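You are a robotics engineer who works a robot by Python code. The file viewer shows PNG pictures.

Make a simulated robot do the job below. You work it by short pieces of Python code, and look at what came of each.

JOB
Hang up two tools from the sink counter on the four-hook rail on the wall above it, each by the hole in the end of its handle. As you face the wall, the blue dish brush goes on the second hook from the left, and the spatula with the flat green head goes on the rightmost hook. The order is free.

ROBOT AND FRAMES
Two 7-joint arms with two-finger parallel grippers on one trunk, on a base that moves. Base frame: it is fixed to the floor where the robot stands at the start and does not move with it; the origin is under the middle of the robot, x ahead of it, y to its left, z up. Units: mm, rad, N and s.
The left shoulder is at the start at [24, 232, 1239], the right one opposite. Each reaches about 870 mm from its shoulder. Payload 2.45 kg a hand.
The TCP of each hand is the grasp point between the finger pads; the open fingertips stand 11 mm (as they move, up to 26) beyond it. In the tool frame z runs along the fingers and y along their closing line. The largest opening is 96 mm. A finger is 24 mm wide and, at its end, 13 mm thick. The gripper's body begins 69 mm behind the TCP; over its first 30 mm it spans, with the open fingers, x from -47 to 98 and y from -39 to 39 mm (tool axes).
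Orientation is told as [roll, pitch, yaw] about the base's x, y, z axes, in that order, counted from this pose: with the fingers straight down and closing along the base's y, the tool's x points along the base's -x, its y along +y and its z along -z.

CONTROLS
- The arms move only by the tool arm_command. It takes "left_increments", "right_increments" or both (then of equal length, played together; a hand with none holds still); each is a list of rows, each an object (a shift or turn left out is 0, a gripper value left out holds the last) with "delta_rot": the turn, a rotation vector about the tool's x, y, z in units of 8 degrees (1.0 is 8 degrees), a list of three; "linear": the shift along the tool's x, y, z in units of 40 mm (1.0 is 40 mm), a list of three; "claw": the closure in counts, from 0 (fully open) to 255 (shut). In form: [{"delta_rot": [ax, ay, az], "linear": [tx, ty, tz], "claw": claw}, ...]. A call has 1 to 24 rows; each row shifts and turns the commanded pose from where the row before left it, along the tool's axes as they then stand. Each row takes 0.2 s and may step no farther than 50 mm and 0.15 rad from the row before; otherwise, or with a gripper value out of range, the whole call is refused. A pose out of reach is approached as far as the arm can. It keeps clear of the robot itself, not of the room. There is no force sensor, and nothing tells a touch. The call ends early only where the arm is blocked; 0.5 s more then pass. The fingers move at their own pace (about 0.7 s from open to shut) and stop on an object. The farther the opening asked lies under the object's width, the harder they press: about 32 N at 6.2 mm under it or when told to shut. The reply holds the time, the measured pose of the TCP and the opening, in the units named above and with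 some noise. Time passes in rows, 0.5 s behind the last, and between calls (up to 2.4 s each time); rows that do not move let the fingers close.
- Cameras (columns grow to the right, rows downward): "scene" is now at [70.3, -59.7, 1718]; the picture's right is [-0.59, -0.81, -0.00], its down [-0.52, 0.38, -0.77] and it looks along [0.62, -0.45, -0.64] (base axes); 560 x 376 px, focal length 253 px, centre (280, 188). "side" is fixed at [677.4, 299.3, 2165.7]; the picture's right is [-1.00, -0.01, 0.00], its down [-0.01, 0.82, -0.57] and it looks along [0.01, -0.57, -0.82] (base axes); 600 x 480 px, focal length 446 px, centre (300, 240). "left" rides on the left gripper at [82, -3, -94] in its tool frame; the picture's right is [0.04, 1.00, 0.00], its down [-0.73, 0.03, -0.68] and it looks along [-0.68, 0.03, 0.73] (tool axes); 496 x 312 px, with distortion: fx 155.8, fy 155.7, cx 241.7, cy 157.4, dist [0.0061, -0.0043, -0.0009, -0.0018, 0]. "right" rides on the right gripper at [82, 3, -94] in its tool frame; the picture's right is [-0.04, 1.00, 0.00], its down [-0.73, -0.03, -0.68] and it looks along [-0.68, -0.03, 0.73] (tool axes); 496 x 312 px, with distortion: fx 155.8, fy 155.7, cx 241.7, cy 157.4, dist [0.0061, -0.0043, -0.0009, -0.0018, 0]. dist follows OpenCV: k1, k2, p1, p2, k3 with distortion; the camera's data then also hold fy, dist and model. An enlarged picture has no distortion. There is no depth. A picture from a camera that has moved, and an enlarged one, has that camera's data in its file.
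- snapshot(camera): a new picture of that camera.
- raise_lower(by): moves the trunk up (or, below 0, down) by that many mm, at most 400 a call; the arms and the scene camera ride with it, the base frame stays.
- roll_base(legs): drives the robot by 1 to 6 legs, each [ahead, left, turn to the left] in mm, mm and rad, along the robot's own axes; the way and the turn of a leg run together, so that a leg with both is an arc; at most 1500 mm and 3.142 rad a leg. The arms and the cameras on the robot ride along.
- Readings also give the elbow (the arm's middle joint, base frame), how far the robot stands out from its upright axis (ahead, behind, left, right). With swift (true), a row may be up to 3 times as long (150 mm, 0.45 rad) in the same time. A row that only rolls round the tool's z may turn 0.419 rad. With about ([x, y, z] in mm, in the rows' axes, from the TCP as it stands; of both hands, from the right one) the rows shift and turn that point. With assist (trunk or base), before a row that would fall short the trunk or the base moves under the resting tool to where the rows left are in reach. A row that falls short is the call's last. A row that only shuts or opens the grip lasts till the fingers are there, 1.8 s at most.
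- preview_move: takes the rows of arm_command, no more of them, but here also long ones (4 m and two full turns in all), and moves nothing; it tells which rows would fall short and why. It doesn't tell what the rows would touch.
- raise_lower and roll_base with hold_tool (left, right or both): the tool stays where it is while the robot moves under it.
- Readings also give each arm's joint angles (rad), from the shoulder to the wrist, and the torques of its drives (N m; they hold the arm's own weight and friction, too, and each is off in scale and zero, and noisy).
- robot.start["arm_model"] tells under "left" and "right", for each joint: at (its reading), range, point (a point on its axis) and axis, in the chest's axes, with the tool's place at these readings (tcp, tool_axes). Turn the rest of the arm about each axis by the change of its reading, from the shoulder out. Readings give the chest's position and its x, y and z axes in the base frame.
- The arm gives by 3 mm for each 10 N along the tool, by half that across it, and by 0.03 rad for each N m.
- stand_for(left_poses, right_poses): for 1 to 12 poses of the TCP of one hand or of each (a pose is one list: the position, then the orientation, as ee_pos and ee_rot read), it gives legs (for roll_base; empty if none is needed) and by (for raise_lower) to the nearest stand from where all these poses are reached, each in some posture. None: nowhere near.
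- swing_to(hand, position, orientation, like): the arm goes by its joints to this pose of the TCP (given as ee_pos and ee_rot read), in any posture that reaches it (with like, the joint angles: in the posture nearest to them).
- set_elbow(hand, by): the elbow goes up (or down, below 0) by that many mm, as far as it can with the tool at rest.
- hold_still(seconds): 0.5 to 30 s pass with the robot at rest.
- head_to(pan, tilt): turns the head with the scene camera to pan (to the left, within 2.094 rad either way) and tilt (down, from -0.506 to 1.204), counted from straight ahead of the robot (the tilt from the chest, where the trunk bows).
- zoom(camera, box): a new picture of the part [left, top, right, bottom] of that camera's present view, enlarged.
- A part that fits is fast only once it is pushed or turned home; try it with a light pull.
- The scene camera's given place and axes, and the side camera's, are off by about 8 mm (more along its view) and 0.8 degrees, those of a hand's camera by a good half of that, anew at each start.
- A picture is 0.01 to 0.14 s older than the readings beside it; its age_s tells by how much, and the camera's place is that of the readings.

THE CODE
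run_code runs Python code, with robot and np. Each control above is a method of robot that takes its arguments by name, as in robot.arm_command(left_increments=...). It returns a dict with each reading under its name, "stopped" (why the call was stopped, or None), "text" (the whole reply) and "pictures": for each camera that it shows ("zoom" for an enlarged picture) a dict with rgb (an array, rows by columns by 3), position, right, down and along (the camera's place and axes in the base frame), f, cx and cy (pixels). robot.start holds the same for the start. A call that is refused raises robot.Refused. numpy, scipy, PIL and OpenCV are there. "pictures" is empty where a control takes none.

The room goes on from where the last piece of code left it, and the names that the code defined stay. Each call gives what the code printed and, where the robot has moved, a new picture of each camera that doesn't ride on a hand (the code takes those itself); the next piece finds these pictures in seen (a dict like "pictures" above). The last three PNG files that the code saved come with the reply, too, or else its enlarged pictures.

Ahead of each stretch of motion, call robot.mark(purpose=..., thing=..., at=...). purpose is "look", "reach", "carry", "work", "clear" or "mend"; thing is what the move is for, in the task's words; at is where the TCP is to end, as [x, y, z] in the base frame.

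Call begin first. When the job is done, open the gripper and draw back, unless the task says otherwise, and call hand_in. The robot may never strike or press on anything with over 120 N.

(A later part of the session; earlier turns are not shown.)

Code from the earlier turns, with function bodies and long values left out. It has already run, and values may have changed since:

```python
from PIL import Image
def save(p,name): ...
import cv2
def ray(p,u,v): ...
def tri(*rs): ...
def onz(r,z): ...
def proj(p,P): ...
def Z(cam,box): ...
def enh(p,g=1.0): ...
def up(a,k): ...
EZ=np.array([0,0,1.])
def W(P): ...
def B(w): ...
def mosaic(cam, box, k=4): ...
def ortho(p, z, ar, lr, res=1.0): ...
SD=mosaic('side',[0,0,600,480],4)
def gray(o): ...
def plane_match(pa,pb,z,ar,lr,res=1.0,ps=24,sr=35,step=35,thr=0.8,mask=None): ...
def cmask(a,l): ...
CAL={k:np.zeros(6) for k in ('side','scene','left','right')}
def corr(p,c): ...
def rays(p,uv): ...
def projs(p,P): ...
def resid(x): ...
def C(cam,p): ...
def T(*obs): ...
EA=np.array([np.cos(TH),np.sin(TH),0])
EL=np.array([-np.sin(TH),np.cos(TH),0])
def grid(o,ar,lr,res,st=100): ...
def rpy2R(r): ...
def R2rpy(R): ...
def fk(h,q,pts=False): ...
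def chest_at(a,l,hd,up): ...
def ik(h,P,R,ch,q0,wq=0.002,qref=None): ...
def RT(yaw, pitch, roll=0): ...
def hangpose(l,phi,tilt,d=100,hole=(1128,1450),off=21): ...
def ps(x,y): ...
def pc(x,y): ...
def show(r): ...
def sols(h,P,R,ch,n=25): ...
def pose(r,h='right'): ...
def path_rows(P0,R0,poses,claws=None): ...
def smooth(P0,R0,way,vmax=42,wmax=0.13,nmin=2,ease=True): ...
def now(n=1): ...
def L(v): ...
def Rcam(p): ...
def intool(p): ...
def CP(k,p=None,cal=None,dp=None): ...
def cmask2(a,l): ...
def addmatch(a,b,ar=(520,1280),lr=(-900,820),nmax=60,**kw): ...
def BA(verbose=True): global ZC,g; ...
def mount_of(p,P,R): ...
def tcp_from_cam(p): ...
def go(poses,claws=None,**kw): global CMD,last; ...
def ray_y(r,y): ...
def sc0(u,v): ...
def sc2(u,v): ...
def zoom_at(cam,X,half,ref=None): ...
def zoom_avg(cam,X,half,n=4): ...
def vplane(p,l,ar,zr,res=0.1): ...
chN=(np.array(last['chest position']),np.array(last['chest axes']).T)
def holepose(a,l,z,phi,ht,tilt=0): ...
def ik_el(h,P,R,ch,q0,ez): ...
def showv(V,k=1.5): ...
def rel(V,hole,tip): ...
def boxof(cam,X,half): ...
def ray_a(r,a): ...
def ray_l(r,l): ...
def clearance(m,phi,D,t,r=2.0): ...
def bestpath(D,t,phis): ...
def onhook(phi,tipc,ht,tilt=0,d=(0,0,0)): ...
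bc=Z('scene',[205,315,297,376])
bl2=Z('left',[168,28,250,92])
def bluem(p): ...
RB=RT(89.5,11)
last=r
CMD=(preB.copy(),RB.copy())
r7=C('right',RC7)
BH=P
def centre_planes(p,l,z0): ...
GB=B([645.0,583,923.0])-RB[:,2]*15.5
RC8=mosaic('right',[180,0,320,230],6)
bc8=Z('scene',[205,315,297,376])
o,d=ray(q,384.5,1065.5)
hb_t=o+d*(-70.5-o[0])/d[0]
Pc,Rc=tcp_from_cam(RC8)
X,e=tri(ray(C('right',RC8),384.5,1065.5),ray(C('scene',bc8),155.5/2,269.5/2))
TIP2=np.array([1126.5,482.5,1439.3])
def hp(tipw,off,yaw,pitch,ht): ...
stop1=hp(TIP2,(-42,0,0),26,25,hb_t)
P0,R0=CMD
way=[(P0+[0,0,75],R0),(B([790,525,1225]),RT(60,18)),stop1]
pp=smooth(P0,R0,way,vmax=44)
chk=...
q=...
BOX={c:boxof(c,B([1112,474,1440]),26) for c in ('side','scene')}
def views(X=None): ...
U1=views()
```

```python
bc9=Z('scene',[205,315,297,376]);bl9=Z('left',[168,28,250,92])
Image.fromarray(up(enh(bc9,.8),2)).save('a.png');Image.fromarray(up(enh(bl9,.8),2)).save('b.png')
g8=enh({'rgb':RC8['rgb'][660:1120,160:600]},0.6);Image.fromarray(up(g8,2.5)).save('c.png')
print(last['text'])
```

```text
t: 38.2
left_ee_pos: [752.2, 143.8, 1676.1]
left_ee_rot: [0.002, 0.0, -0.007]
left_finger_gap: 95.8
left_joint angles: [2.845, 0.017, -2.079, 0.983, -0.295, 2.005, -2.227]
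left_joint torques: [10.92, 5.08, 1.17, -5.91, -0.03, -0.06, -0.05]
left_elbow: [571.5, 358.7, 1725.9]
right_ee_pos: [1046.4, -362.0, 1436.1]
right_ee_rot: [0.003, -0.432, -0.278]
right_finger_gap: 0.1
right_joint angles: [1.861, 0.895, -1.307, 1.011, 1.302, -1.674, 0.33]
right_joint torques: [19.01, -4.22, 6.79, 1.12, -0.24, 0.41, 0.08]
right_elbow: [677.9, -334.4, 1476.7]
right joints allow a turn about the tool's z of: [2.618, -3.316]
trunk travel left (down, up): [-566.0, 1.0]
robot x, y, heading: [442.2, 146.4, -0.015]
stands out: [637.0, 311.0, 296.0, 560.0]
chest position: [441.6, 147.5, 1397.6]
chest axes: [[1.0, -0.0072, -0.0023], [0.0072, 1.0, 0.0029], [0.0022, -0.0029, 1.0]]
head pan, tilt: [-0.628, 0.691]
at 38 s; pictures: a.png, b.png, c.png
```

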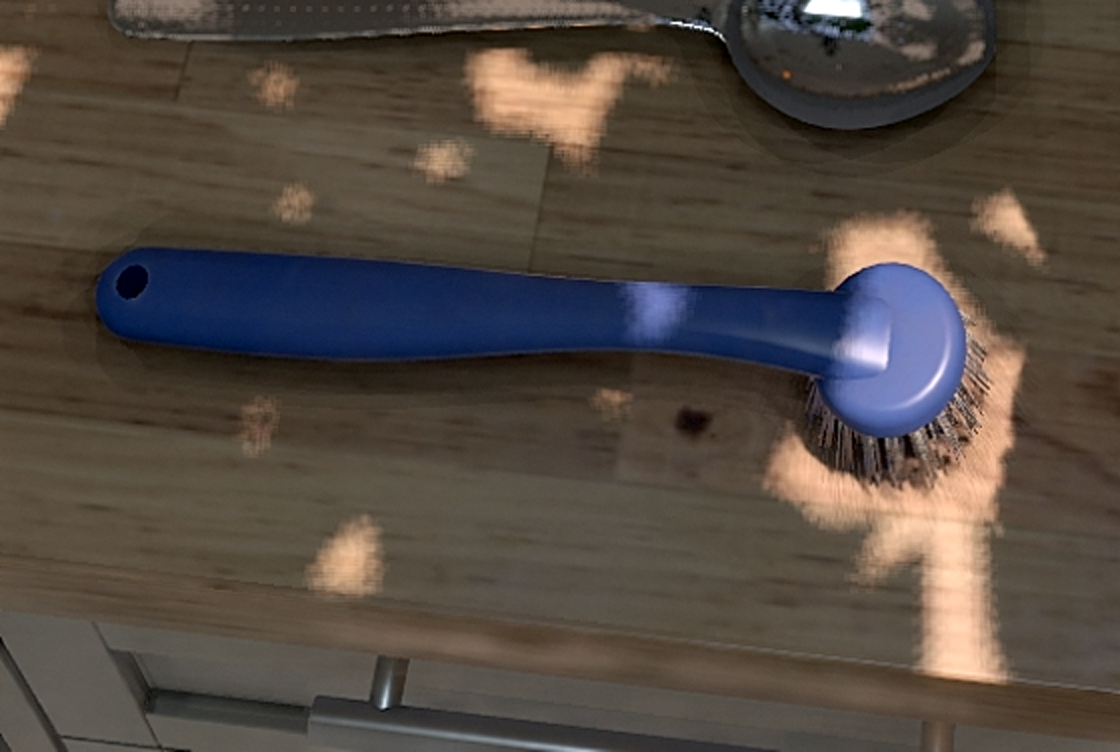

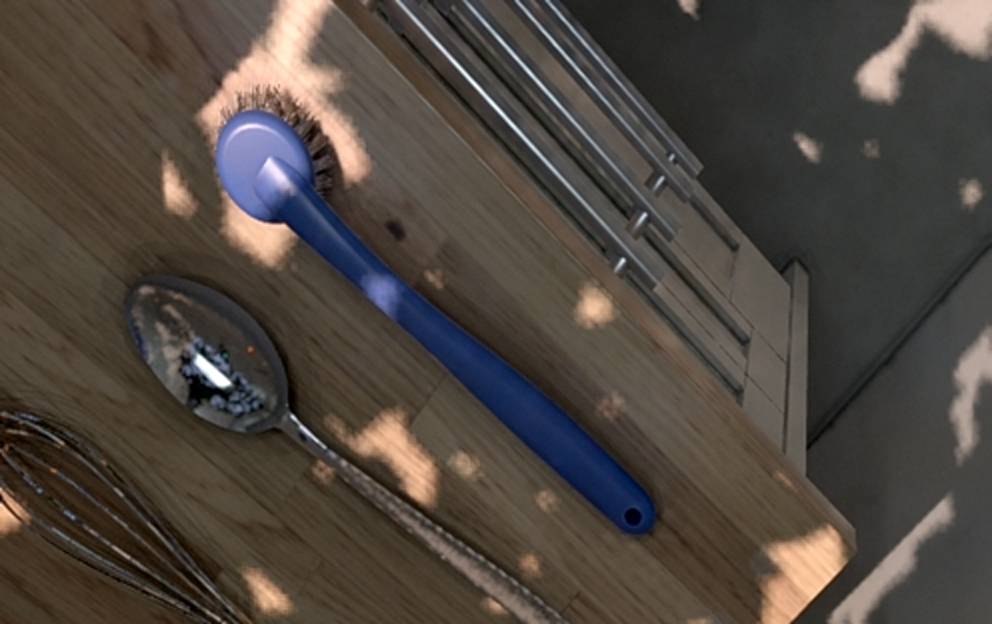

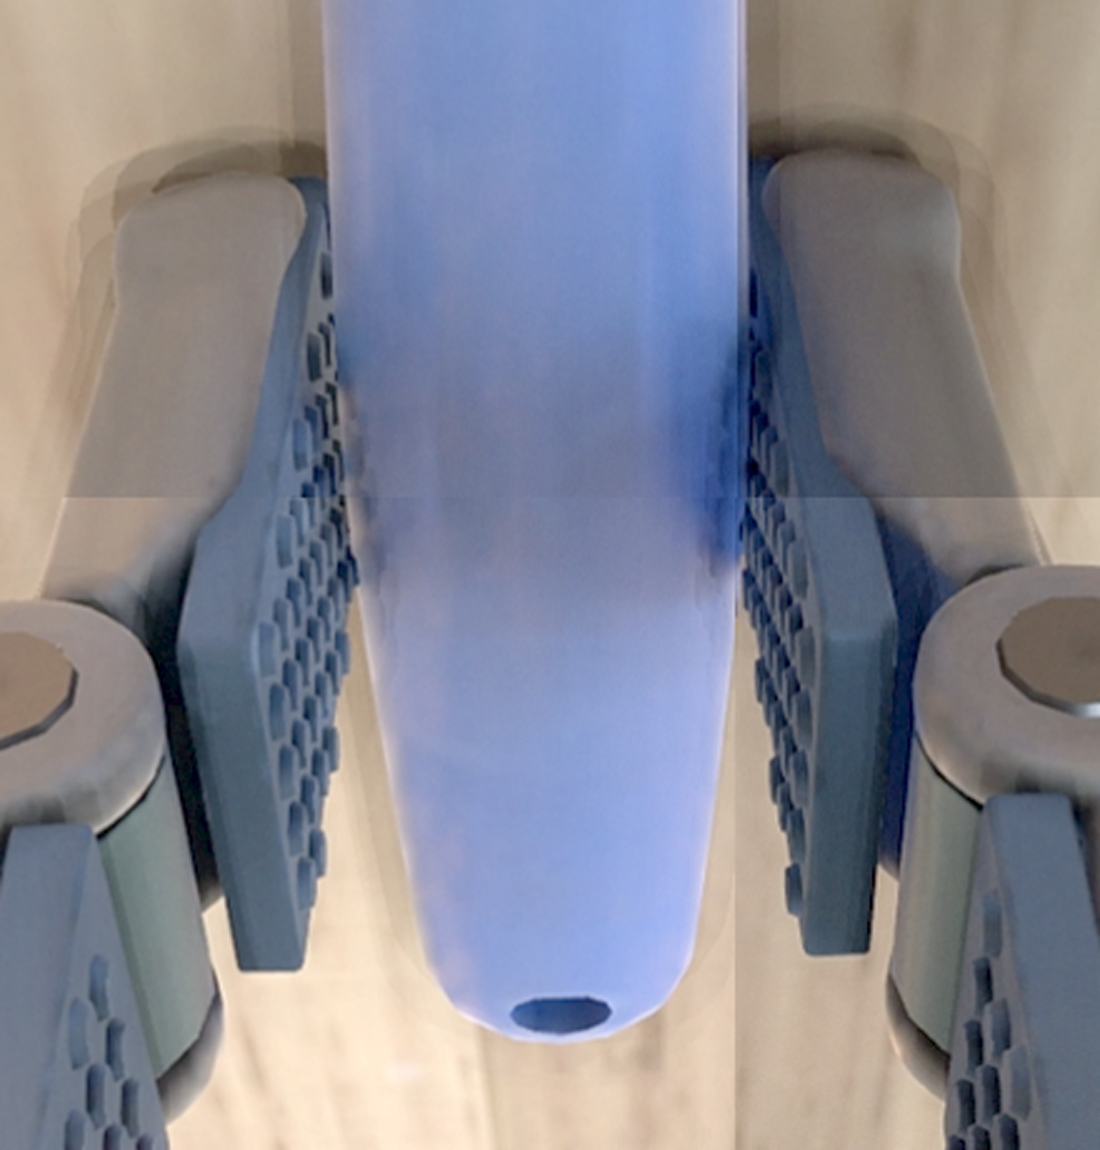

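```python
P,e=tri(ray(C('scene',bc9),131.5/2,282/2),ray(C('left',bl9),632.5/2,516/2));print('hole',W(P),e,W(onz(ray(C('scene',bc9),131.5/2,282/2),922)),W(onz(ray(C('left',bl9),632.5/2,516/2),922)))
print('before',W(onz(ray(C('scene',bc),143/2,291/2),922)),W(onz(ray(C('left',bl2),628/2,505/2),922)))
def width_at(p,l,z0):
    e=centre_planes(p,l,z0);a=[]
    for nn,d in e:
        w=W(nn);a.append((d-w[1]*l-w[2]*z0)/w[0])
    return round((a[0]+a[1])/2,1),round(abs(a[1]-a[0]),1)
zc=lambda l: np.interp(l,[460,500,520,540,555,570,585,600,620,650],[946,940.7,937,931.6,928,924.6,922,920,918,915.6])
for l in (620,590,560,545,530,520,510,500,490,480):
    print(l,'old: hand',width_at(r7,l,zc(l)),'scene',width_at(C('scene',bc),l,zc(l)),'left',width_at(C('left',bl2),l,zc(l)),'| new(+5): scene',width_at(C('scene',bc9),l+5,zc(l)),'left',width_at(C('left',bl9),l+5,zc(l)))
q=corr(intool(RC8),CAL['right'])
for uv in ((160+357/2.5,660+570/2.5),(160+740/2.5,660+570/2.5)):
    o,d=ray(q,*uv);print(o+d*(-11.6-o[0])/d[0])
```

```text
hole [645.806 659.768 925.742] [0.07533899956910974, 0.07533899956909894] [647.159 660.766 922.   ] [646.822 660.275 922.   ]
before [644.743 655.86  922.   ] [644.491 655.001 922.   ]
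620 old: hand (np.float64(644.1), np.float64(24.2)) scene (np.float64(644.9), np.float64(26.1)) left (np.float64(644.4), np.float64(25.7)) | new(+5): scene (np.float64(646.5), np.float64(26.3)) left (np.float64(646.4), np.float64(25.6))
590 old: hand (np.float64(644.1), np.float64(24.3)) scene (np.float64(644.9), np.float64(26.0)) left (np.float64(644.5), np.float64(25.4)) | new(+5): scene (np.float64(646.8), np.float64(25.6)) left (np.float64(646.3), np.float64(25.5))
560 old: hand (np.float64(643.6), np.float64(20.8)) scene (np.float64(644.6), np.float64(22.1)) left (np.float64(643.8), np.float64(22.3)) | new(+5): scene (np.float64(646.6), np.float64(22.4)) left (np.float64(646.0), np.float64(22.7))
545 old: hand (np.float64(643.6), np.float64(18.7)) scene (np.float64(644.6), np.float64(20.3)) left (np.float64(643.9), np.float64(20.8)) | new(+5): scene (np.float64(646.5), np.float64(19.8)) left (np.float64(645.9), np.float64(19.5))
530 old: hand (np.float64(643.3), np.float64(16.5)) scene (np.float64(644.1), np.float64(18.2)) left (np.float64(643.4), np.float64(18.4)) | new(+5): scene (np.float64(646.0), np.float64(17.7)) left (np.float64(645.7), np.float64(17.8))
520 old: hand (np.float64(643.2), np.float64(15.9)) scene (np.float64(644.0), np.float64(17.1)) left (np.float64(643.5), np.float64(17.5)) | new(+5): scene (np.float64(646.0), np.float64(16.7)) left (np.float64(645.4), np.float64(17.9))
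510 old: hand (np.float64(643.1), np.float64(15.8)) scene (np.float64(644.1), np.float64(17.6)) left (np.float64(643.7), np.float64(18.1)) | new(+5): scene (np.float64(646.2), np.float64(17.7)) left (np.float64(646.0), np.float64(17.5))
500 old: hand (np.float64(643.1), np.float64(15.8)) scene (np.float64(643.7), np.float64(17.1)) left (np.float64(643.2), np.float64(17.5)) | new(+5): scene (np.float64(645.8), np.float64(17.1)) left (np.float64(645.3), np.float64(17.3))
490 old: hand (np.float64(643.0), np.float64(16.7)) scene (np.float64(643.4), np.float64(17.5)) left (np.float64(643.3), np.float64(17.3)) | new(+5): scene (np.float64(645.5), np.float64(17.6)) left (np.float64(645.2), np.float64(17.4))
Traceback (most recent call last):
  File "code49", line 11, in <module>
    print(l,'old: hand',width_at(r7,l,zc(l)),'scene',width_at(C('scene',bc),l,zc(l)),'left',width_at(C('left',bl2),l,zc(l)),'| new(+5): scene',width_at(C('scene',bc9),l+5,zc(l)),'left',width_at(C('left',bl9),l+5,zc(l)))
                        ~~~~~~~~^^^^^^^^^^^^
  File "code49", line 6, in width_at
    for nn,d in e:
                ^
TypeError: 'NoneType' object is not iterable
at 38 s; pictures: none, as the robot has not moved
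```

```python
RB=RT(89.2,10)
GB=B([645.2,522,937.5])-RB[:,2]*2.5;print(W(GB))
robot.mark(purpose='mend',thing='blue dish brush',at=L(GB))
P0,R0=CMD
way=[(B([800,480,1225]),RT(58,17)),(GB-RB[:,2]*75+B([6,0,0]),RB),(GB,RB)]
pp=smooth(P0,R0,way,vmax=44);print(len(pp),[np.round(W(p[0])) for p in pp[-6:]])
print(robot.preview_move(right_increments=path_rows(P0,R0,pp))['text'])
r=go(pp,[115]*len(pp))
RC10=mosaic('right',[150,0,350,230],5);Image.fromarray(RC10['rgb']).save('a.png')
bc10=Z('scene',[205,315,297,376]);Image.fromarray(up(enh(bc10,.8),2)).save('b.png')
```

```text
[645.194 521.566 939.962]
16 [array([ 699.,  494., 1116.]), array([ 676.,  499., 1080.]), array([ 659.,  504., 1043.]), array([ 649.,  510., 1003.]), array([646., 518., 961.]), array([645., 522., 940.])]
every row is in reach
stopped None t 42.5 gap 52.5 q [1.033, 0.869, -1.689, 1.911, 0.97, -1.049, 0.363] tq [14.95, 1.88, 7.0, 2.93, -0.06, 0.1, 0.03] trunk [-566.0, 1.0]
cmd [645.194 521.566 939.962] read-cmd [1.44  2.614 0.438] cam-cmd [2.63  2.198 0.903] rot(tool,deg) [-0.064 -0.002 -0.022]
at 43 s; pictures: scene, side, a.png, b.png
```

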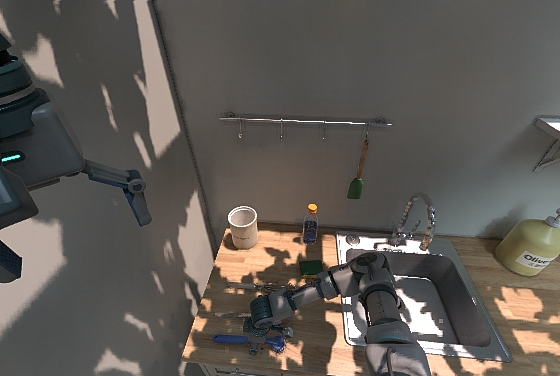

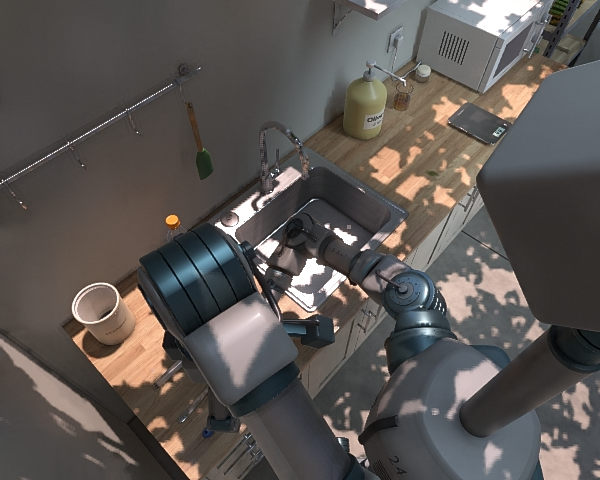

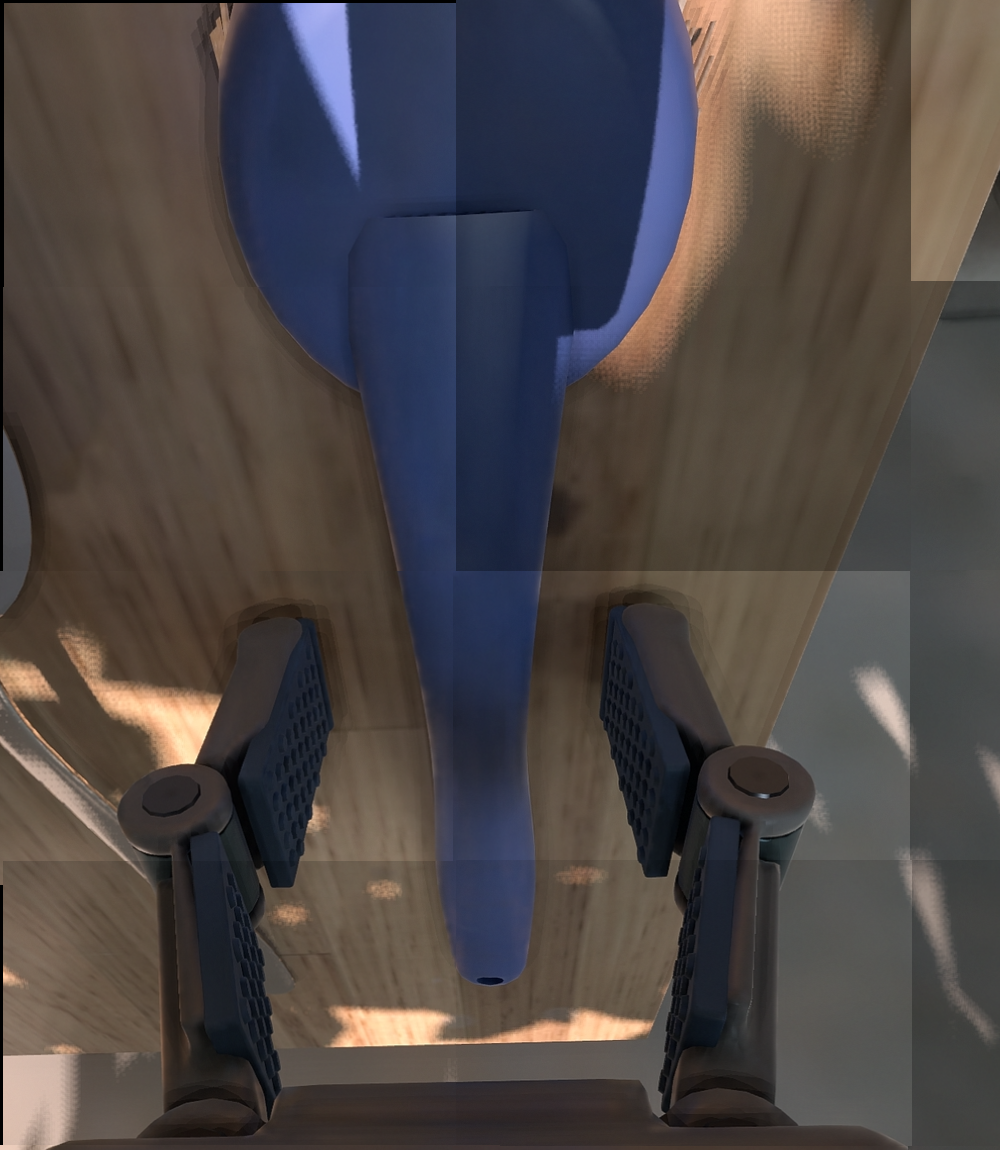

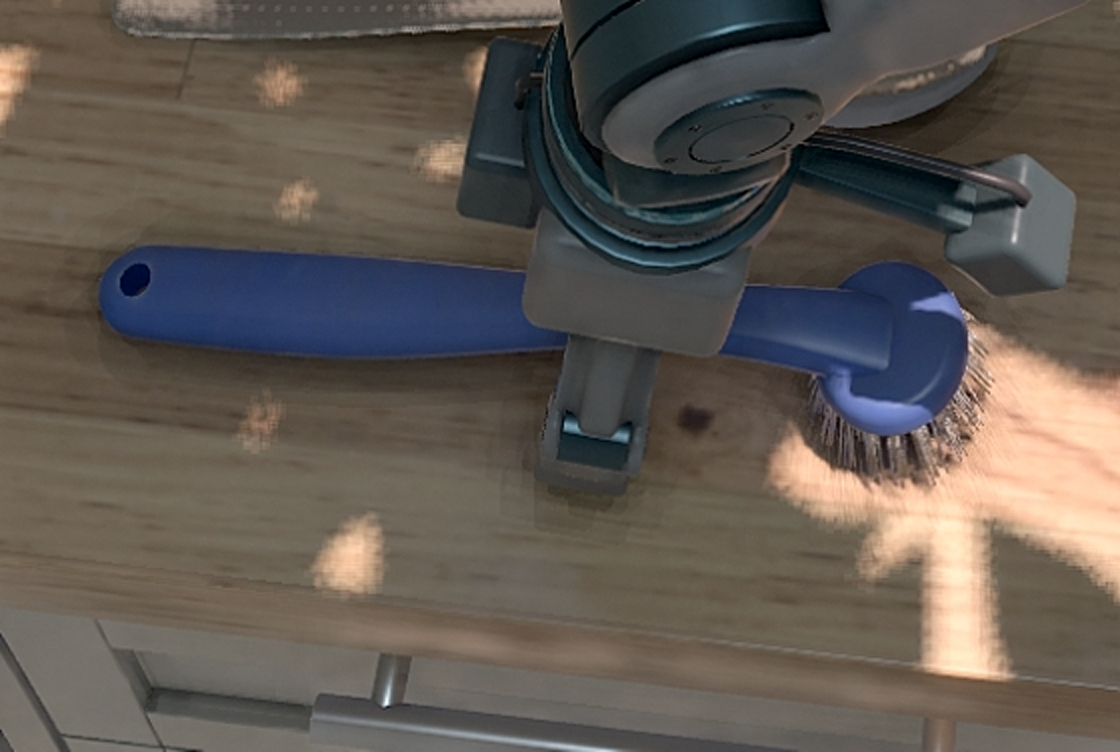

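```python
P0,R0=CMD
P1=P0+R0@np.array([0,1.8,1.2])
r=go([(P1,R0),(P1,R0)],[150,255])
RC11=mosaic('right',[180,0,320,230],5)
robot.mark(purpose='carry',thing='blue dish brush',at=[float(v) for v in B([1128,483,1277])])
if 12<r['right_finger_gap']<20:
    r=go([(P1+[0,0,6],R0),(P1+[0,0,17],R0),(P1+[0,0,30],R0)])
RC12=mosaic('right',[180,0,320,230],5);Image.fromarray(np.hstack([RC11['rgb'],RC12['rgb']])).save('a.png')
bc12=Z('scene',[205,315,297,376]);Image.fromarray(up(enh(bc12,.8),2)).save('b.png')
```

```text
stopped None t 44.0 gap 17.3 q [1.026, 0.871, -1.691, 1.915, 0.965, -1.045, 0.365] tq [13.44, 2.33, 6.66, 3.17, -0.03, -0.05, 0.05] trunk [-566.0, 1.0]
cmd [643.397 521.799 938.78 ] read-cmd [ 1.485  1.336 -0.78 ] cam-cmd [1.372 1.217 0.121] rot(tool,deg) [-0.125  0.033  0.016]
stopped None t 45.1 gap 17.3 q [1.066, 0.901, -1.665, 1.986, 1.004, -1.103, 0.374] tq [14.9, 2.26, 7.63, 3.38, -0.23, 0.03, 0.08] trunk [-566.0, 1.0]
cmd [643.397 521.799 968.78 ] read-cmd [1.139 0.079 0.12 ] cam-cmd [ 1.973 -0.172 -0.172] rot(tool,deg) [-0.148  0.146  0.062]
at 45 s; pictures: scene, side, a.png, b.png
```

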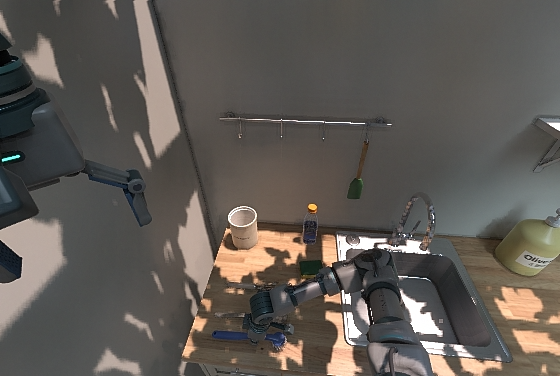

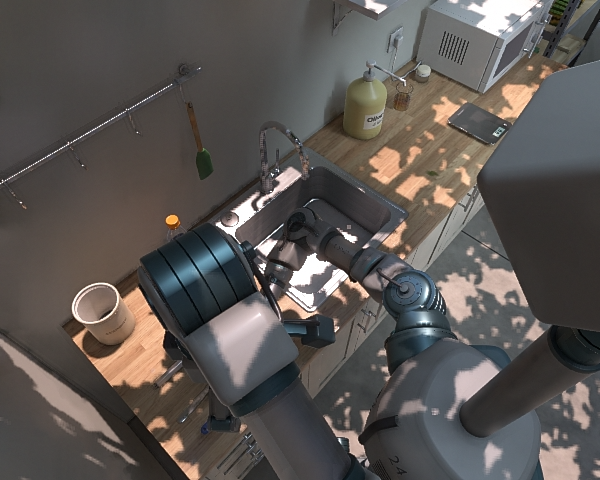

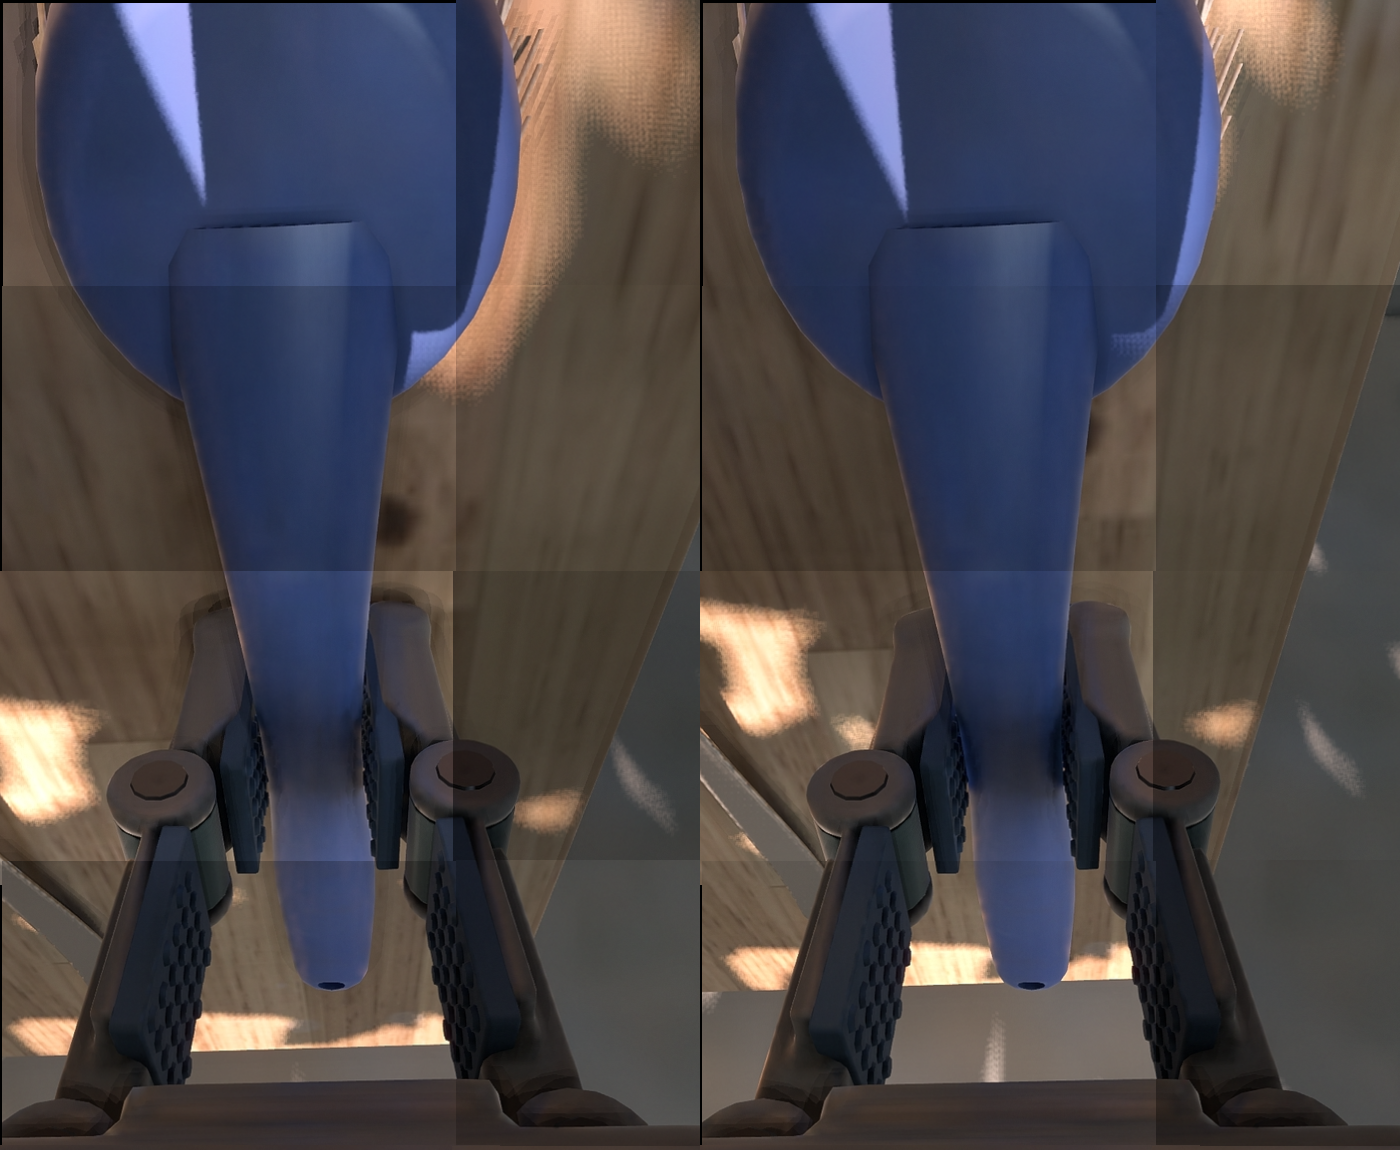

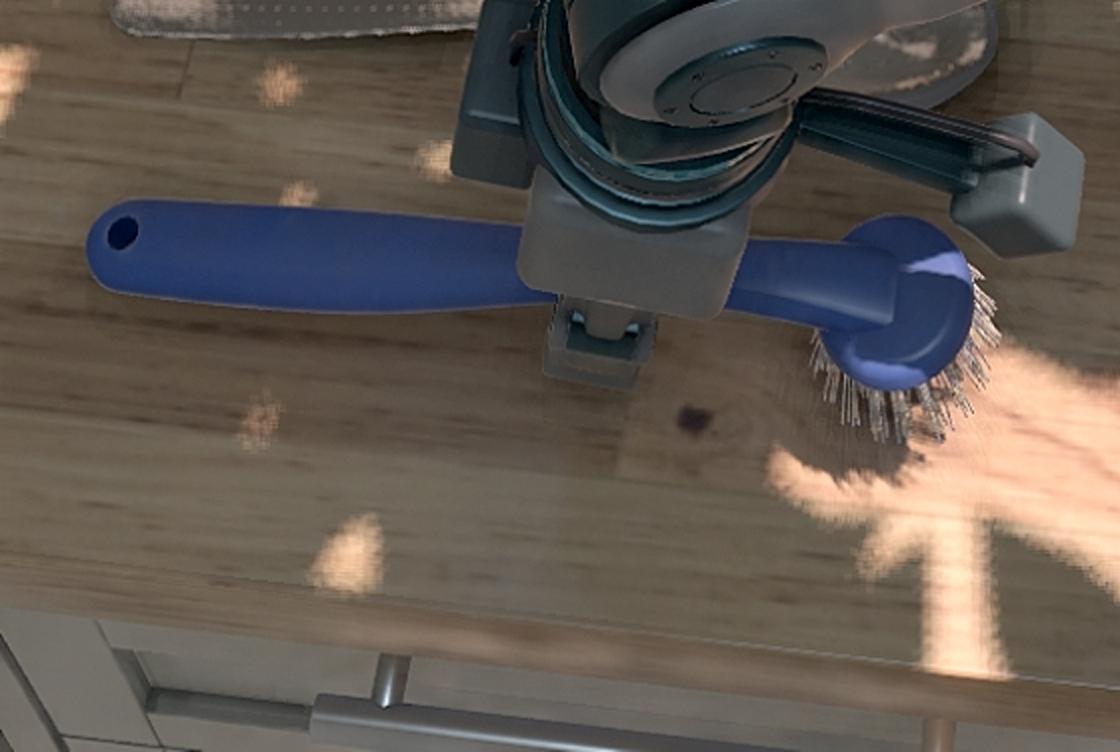

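```python
Pc,Rc=tcp_from_cam(RC12);X,e=tri(ray(C('right',RC12),331.5,986),ray(C('scene',bc12),123/2,232.5/2));print(Rc.T@(X-Pc),e,W(X))
q=corr(intool(RC12),CAL['right']);o,d=ray(q,331.5,986);print(o+d*(-132-o[0])/d[0])
crop=SD['rgb'][1700:1752,808:860];big=up(enh({'rgb':crop},0.6),14)
crop2=bc8['rgb'][112:158,55:101];big2=cv2.resize(enh({'rgb':crop2},0.6),big.shape[:2],interpolation=cv2.INTER_CUBIC)
Image.fromarray(np.hstack([big,big2])).save('a.png')
p=CP('SD');c0=proj(p,BH)
print('px per mm: down',(proj(p,BH-EZ)-c0)*14,'l',(proj(p,BH+EL)-c0)*14,'a',(proj(p,BH+EA)-c0)*14)
p=C('scene',bc8);c0=proj(p,BH);k=728/46
print('px per mm: down',(proj(p,BH-EZ)-c0)*k,'l',(proj(p,BH+EL)-c0)*k,'a',(proj(p,BH+EA)-c0)*k)
```

```text
[-132.581   -0.354   40.392] [0.6561761169987124, 0.6561761169986332] [647.683 659.145 951.5  ]
[-132.       0.254   40.325]
px per mm: down [3.588 4.54 ] l [-16.286  16.93 ] a [-14.171 -15.414]
px per mm: down [ 4.556 11.309] l [-27.703  -2.916] a [  8.115 -30.829]
at 45 s; pictures: a.png
```

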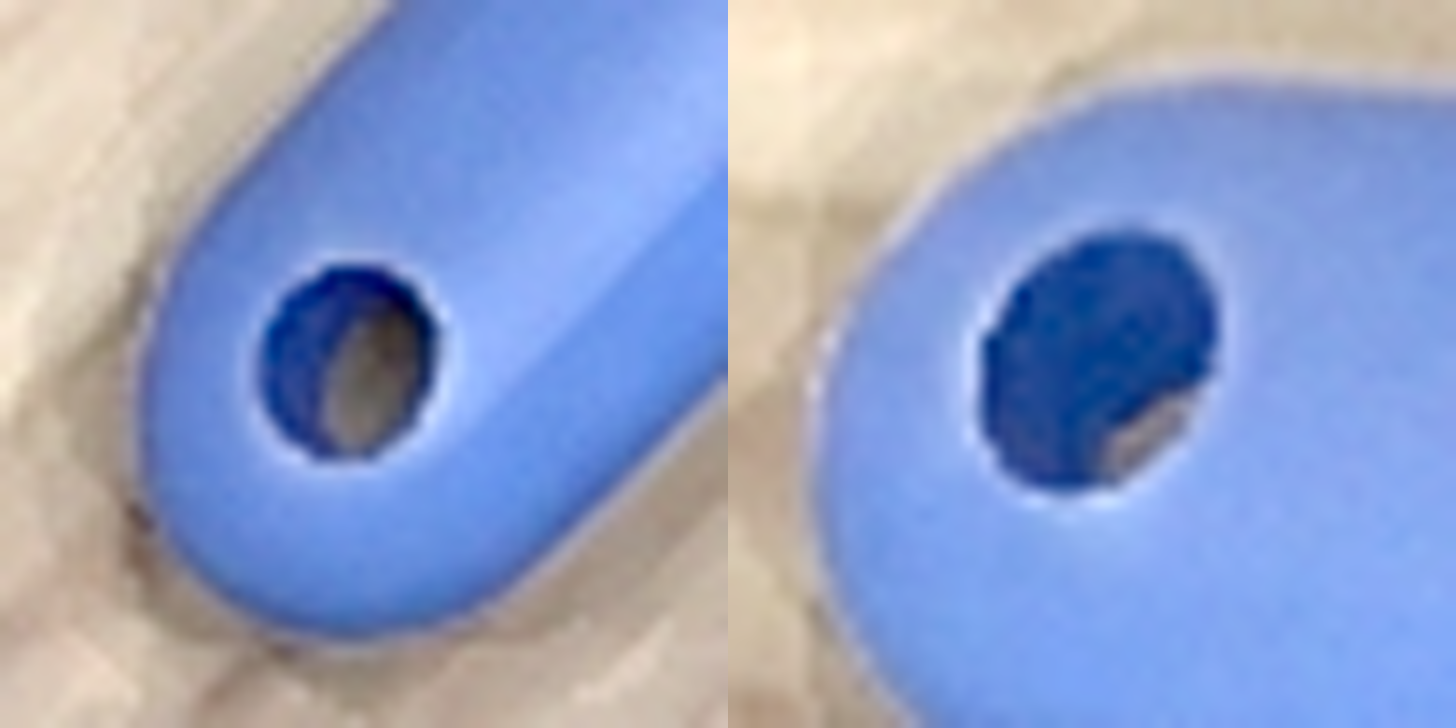

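```python
X,e=tri(ray(C('side',U1['side']),337.5/1.5,331/1.5),ray(C('scene',U1['scene']),383/1.5,247/1.5),ray(C('right',U1['right']),484/2,298/2));print(W(X),e);TIP2=W(X)
hb_t=np.array([-132.4,0,40.4]);TILT=15.2
stop1=hp(TIP2,(-40,0,0),20,21,hb_t)
P0,R0=CMD
way=[(P0+[6,0,65],R0),(B([775,475,1215]),RT(56,16)),stop1]
pp=smooth(P0,R0,way,vmax=40);print(len(pp))
chk=[hp(TIP2,(-2,0,18),20,21,hb_t),hp(TIP2,(0,0,0),20,21,hb_t),hp(TIP2,(0,0,-5),10,35,hb_t),hp(TIP2,(0,0,-12),0,60,hb_t),hp(TIP2,(8,0,-20),0,103,hb_t)]
pv=robot.preview_move(right_increments=path_rows(P0,R0,pp+chk))['text'];print(pv)
if 'every row' in pv:
    r=go(pp)
    def views(X=None):
        return dict(side=Z('side',BOX['side']),scene=Z('scene',BOX['scene']),right=Z('right',[210,170,280,224]))
    U2=views();showv(U2)
```

```text
[1125.25   482.605 1440.808] [1.3135845774168142, 0.6618381767817652, 0.9997804743072086]
16
every row is in reach
stopped None t 48.8 gap 17.3 q [1.82, 1.004, -1.248, 1.318, 1.328, -1.833, 0.616] tq [17.31, -3.41, 7.52, 0.23, -0.38, 0.4, 0.02] trunk [-566.0, 1.0]
cmd [ 957.906  421.697 1431.077] read-cmd [-0.646 -2.383 -2.277] cam-cmd [-1.314 -0.774 -2.187] rot(tool,deg) [-0.11   0.325 -0.084]
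at 49 s; pictures: scene, side, a.png, b.png, c.png
```

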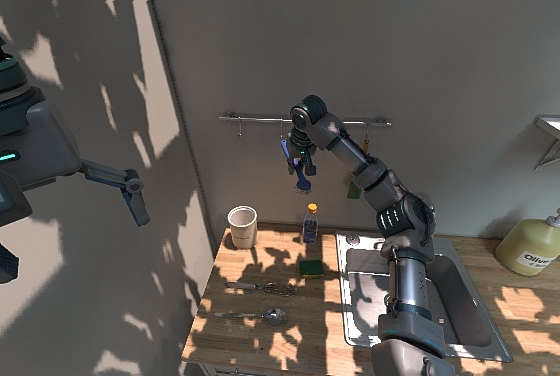

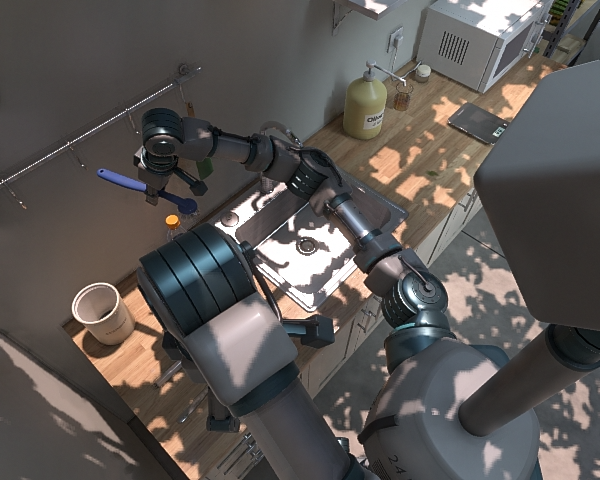

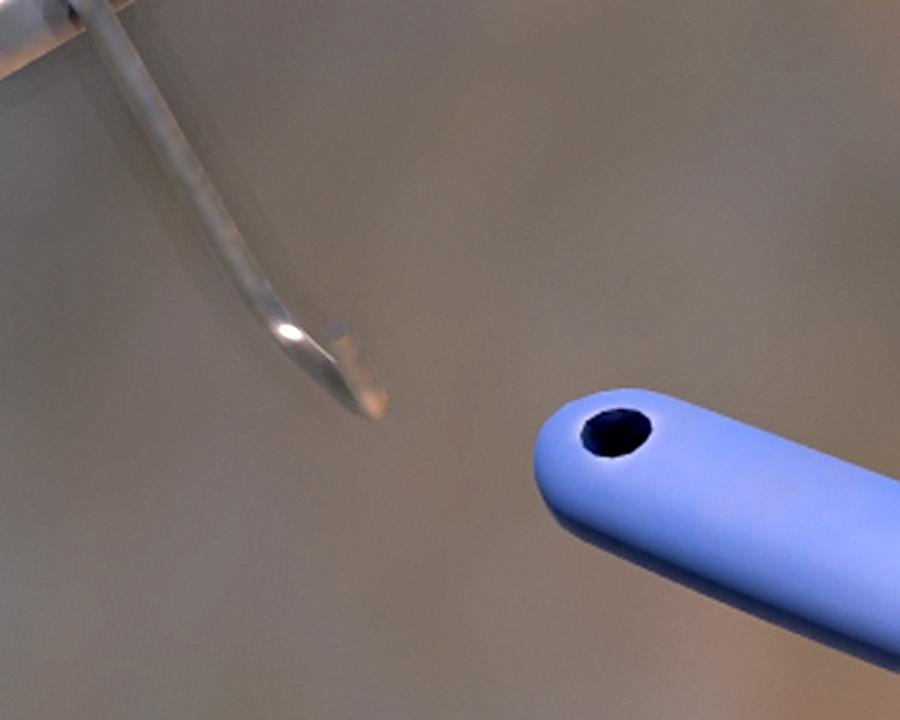

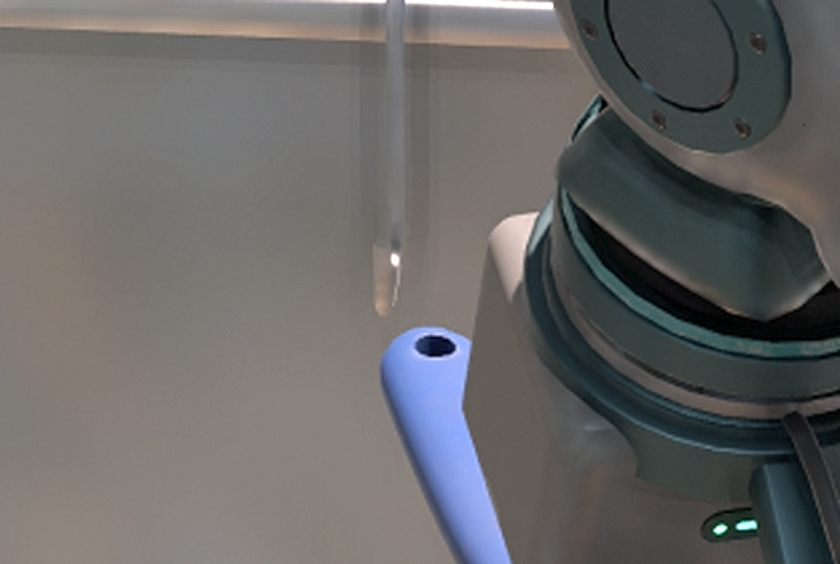

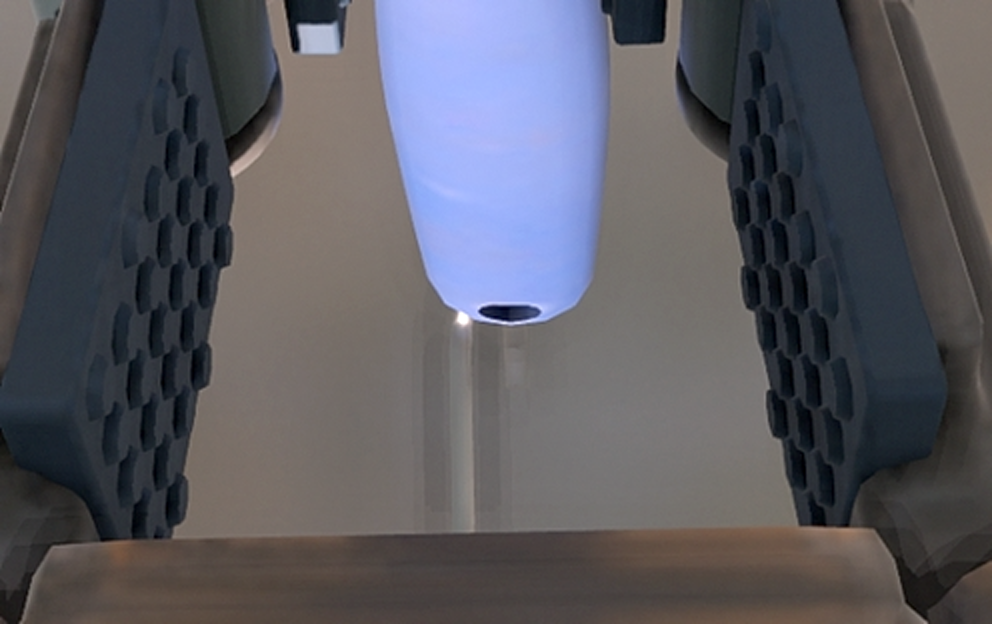

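```python
def crop_enh(p,box,k):
    a=p['rgb'][box[1]:box[3],box[0]:box[2]].astype(np.float32);a=cv2.GaussianBlur(a,(0,0),0.8)
    lo,hi=np.percentile(a,2),np.percentile(a,90);return up((np.clip((a-lo)/(hi-lo),0,1)*255).astype(np.uint8),k)
Image.fromarray(np.hstack([crop_enh(U2['side'],(195,195,265,265),8),crop_enh(U2['scene'],(225,135,295,205),8),crop_enh(U2['right'],(220,165,290,235),8)])).save('a.png')
hole=dict(side=(616,432.5),scene=(435.5,346),right=(510,312.5));tip=dict(side=(337.5,331),scene=(383,246),right=(517,384))
for cs in (('side','scene','right'),('side','right'),('side','scene'),('scene','right')):
    Xh,Xt,eh,et=rel(U2,{c:hole[c] for c in cs},{c:tip[c] for c in cs});print(cs,W(Xh),W(Xt),W(Xt-Xh),eh,et)
q=corr(intool(U2['right']),CAL['right']);o,d=ray(q,510/2,312.5/2);print(o+d*(-132.4-o[0])/d[0])
Pc,Rc=tcp_from_cam(U2['right']);Xh=rel(U2,hole,tip)[0];print(Rc.T@(Xh-Pc))
```

```text
('side', 'scene', 'right') [1086.419  467.695 1438.034] [1126.065  482.513 1440.147] [39.646 14.818  2.113] [1.23 0.61 1.03] [1.32 0.76 1.04]
('side', 'right') [1086.578  467.861 1438.291] [1126.274  482.706 1440.471] [39.696 14.845  2.18 ] [1.09 1.09] [1.12 1.12]
('side', 'scene') [1088.467  467.115 1436.884] [1128.586  481.92  1438.706] [40.119 14.805  1.822] [0.71 0.71] [0.79 0.79]
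('scene', 'right') [1084.134  467.558 1438.355] [1123.338  482.267 1440.505] [39.204 14.71   2.151] [0.4 0.4] [0.38 0.38]
[-132.4      0.222   40.671]
[-132.335   -0.724   40.166]
at 49 s; pictures: a.png
```

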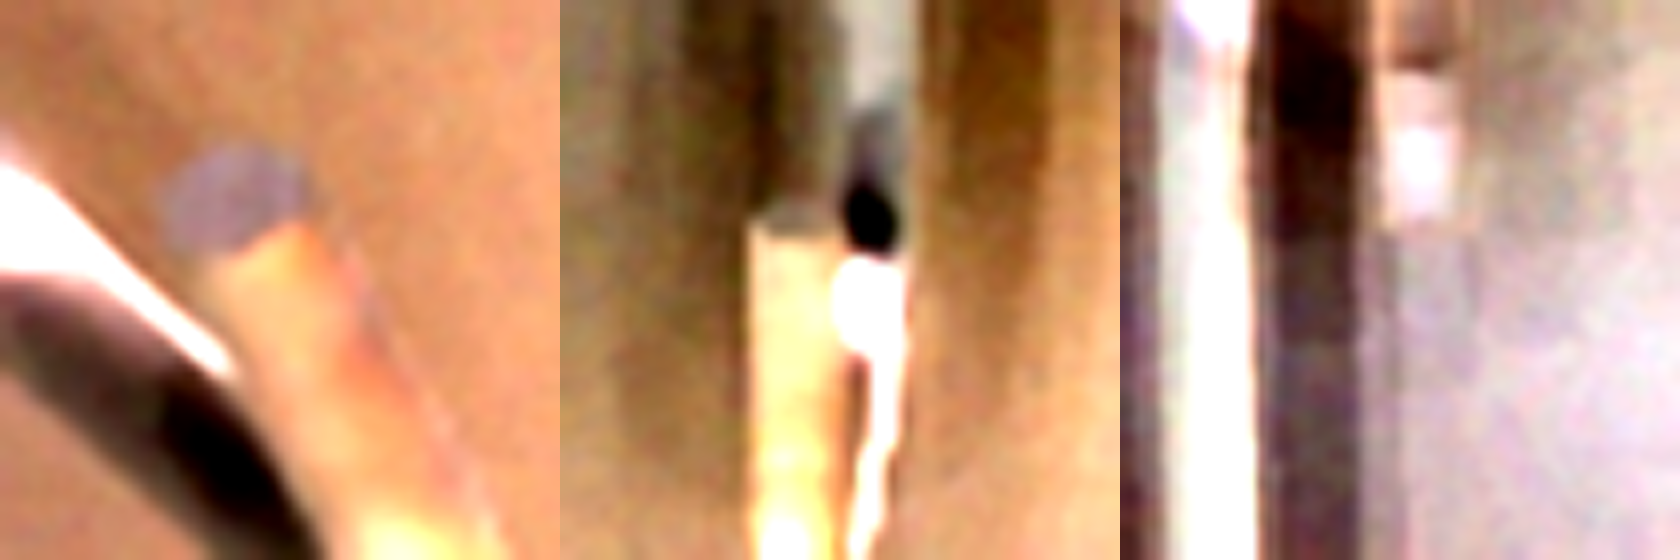

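```python
tip=dict(side=(336.8,329.6),scene=(381.8,243.4),right=(515.3,387))
for cs in (('side','right'),('side','scene'),('scene','right'),('side','scene','right')):
    Xh,Xt,eh,et=rel(U2,{c:hole[c] for c in cs},{c:tip[c] for c in cs});print(cs,W(Xt-Xh),eh,et)
yw=np.array([np.cos(np.radians(20)),np.sin(np.radians(20)),0])
D=W(Xt-Xh)-1.3*yw+[0,0,17];print(D)
P0,R0=CMD
pp=[(P0+B(D*k),R0) for k in ([0.25,0.25,0.6],[0.62,0.62,1.05],[0.92,0.92,1.05],[1,1,1])]
r=go(pp)
U3=views();showv(U3)
```

```text
('side', 'right') [39.774 14.713  2.523] [1.09 1.09] [0.95 0.95]
('side', 'scene') [39.221 14.996  2.886] [0.71 0.71] [0.77 0.77]
('scene', 'right') [40.314 14.949  2.309] [0.4 0.4] [0.21 0.21]
('side', 'scene', 'right') [39.756 14.831  2.526] [1.23 0.61 1.03] [1.16 0.57 0.79]
[38.535 14.387 19.526]
stopped None t 50.8 gap 17.3 q [1.892, 0.859, -1.297, 1.016, 1.286, -1.798, 0.463] tq [19.24, -4.2, 6.83, 1.37, -0.15, 0.28, 0.11] trunk [-566.0, 1.0]
cmd [ 996.44   436.084 1450.603] read-cmd [ 0.65   0.905 -0.803] cam-cmd [ 0.504  0.963 -2.754] rot(tool,deg) [-0.106  0.451 -0.205]
at 51 s; pictures: scene, side, a.png, b.png, c.png
```

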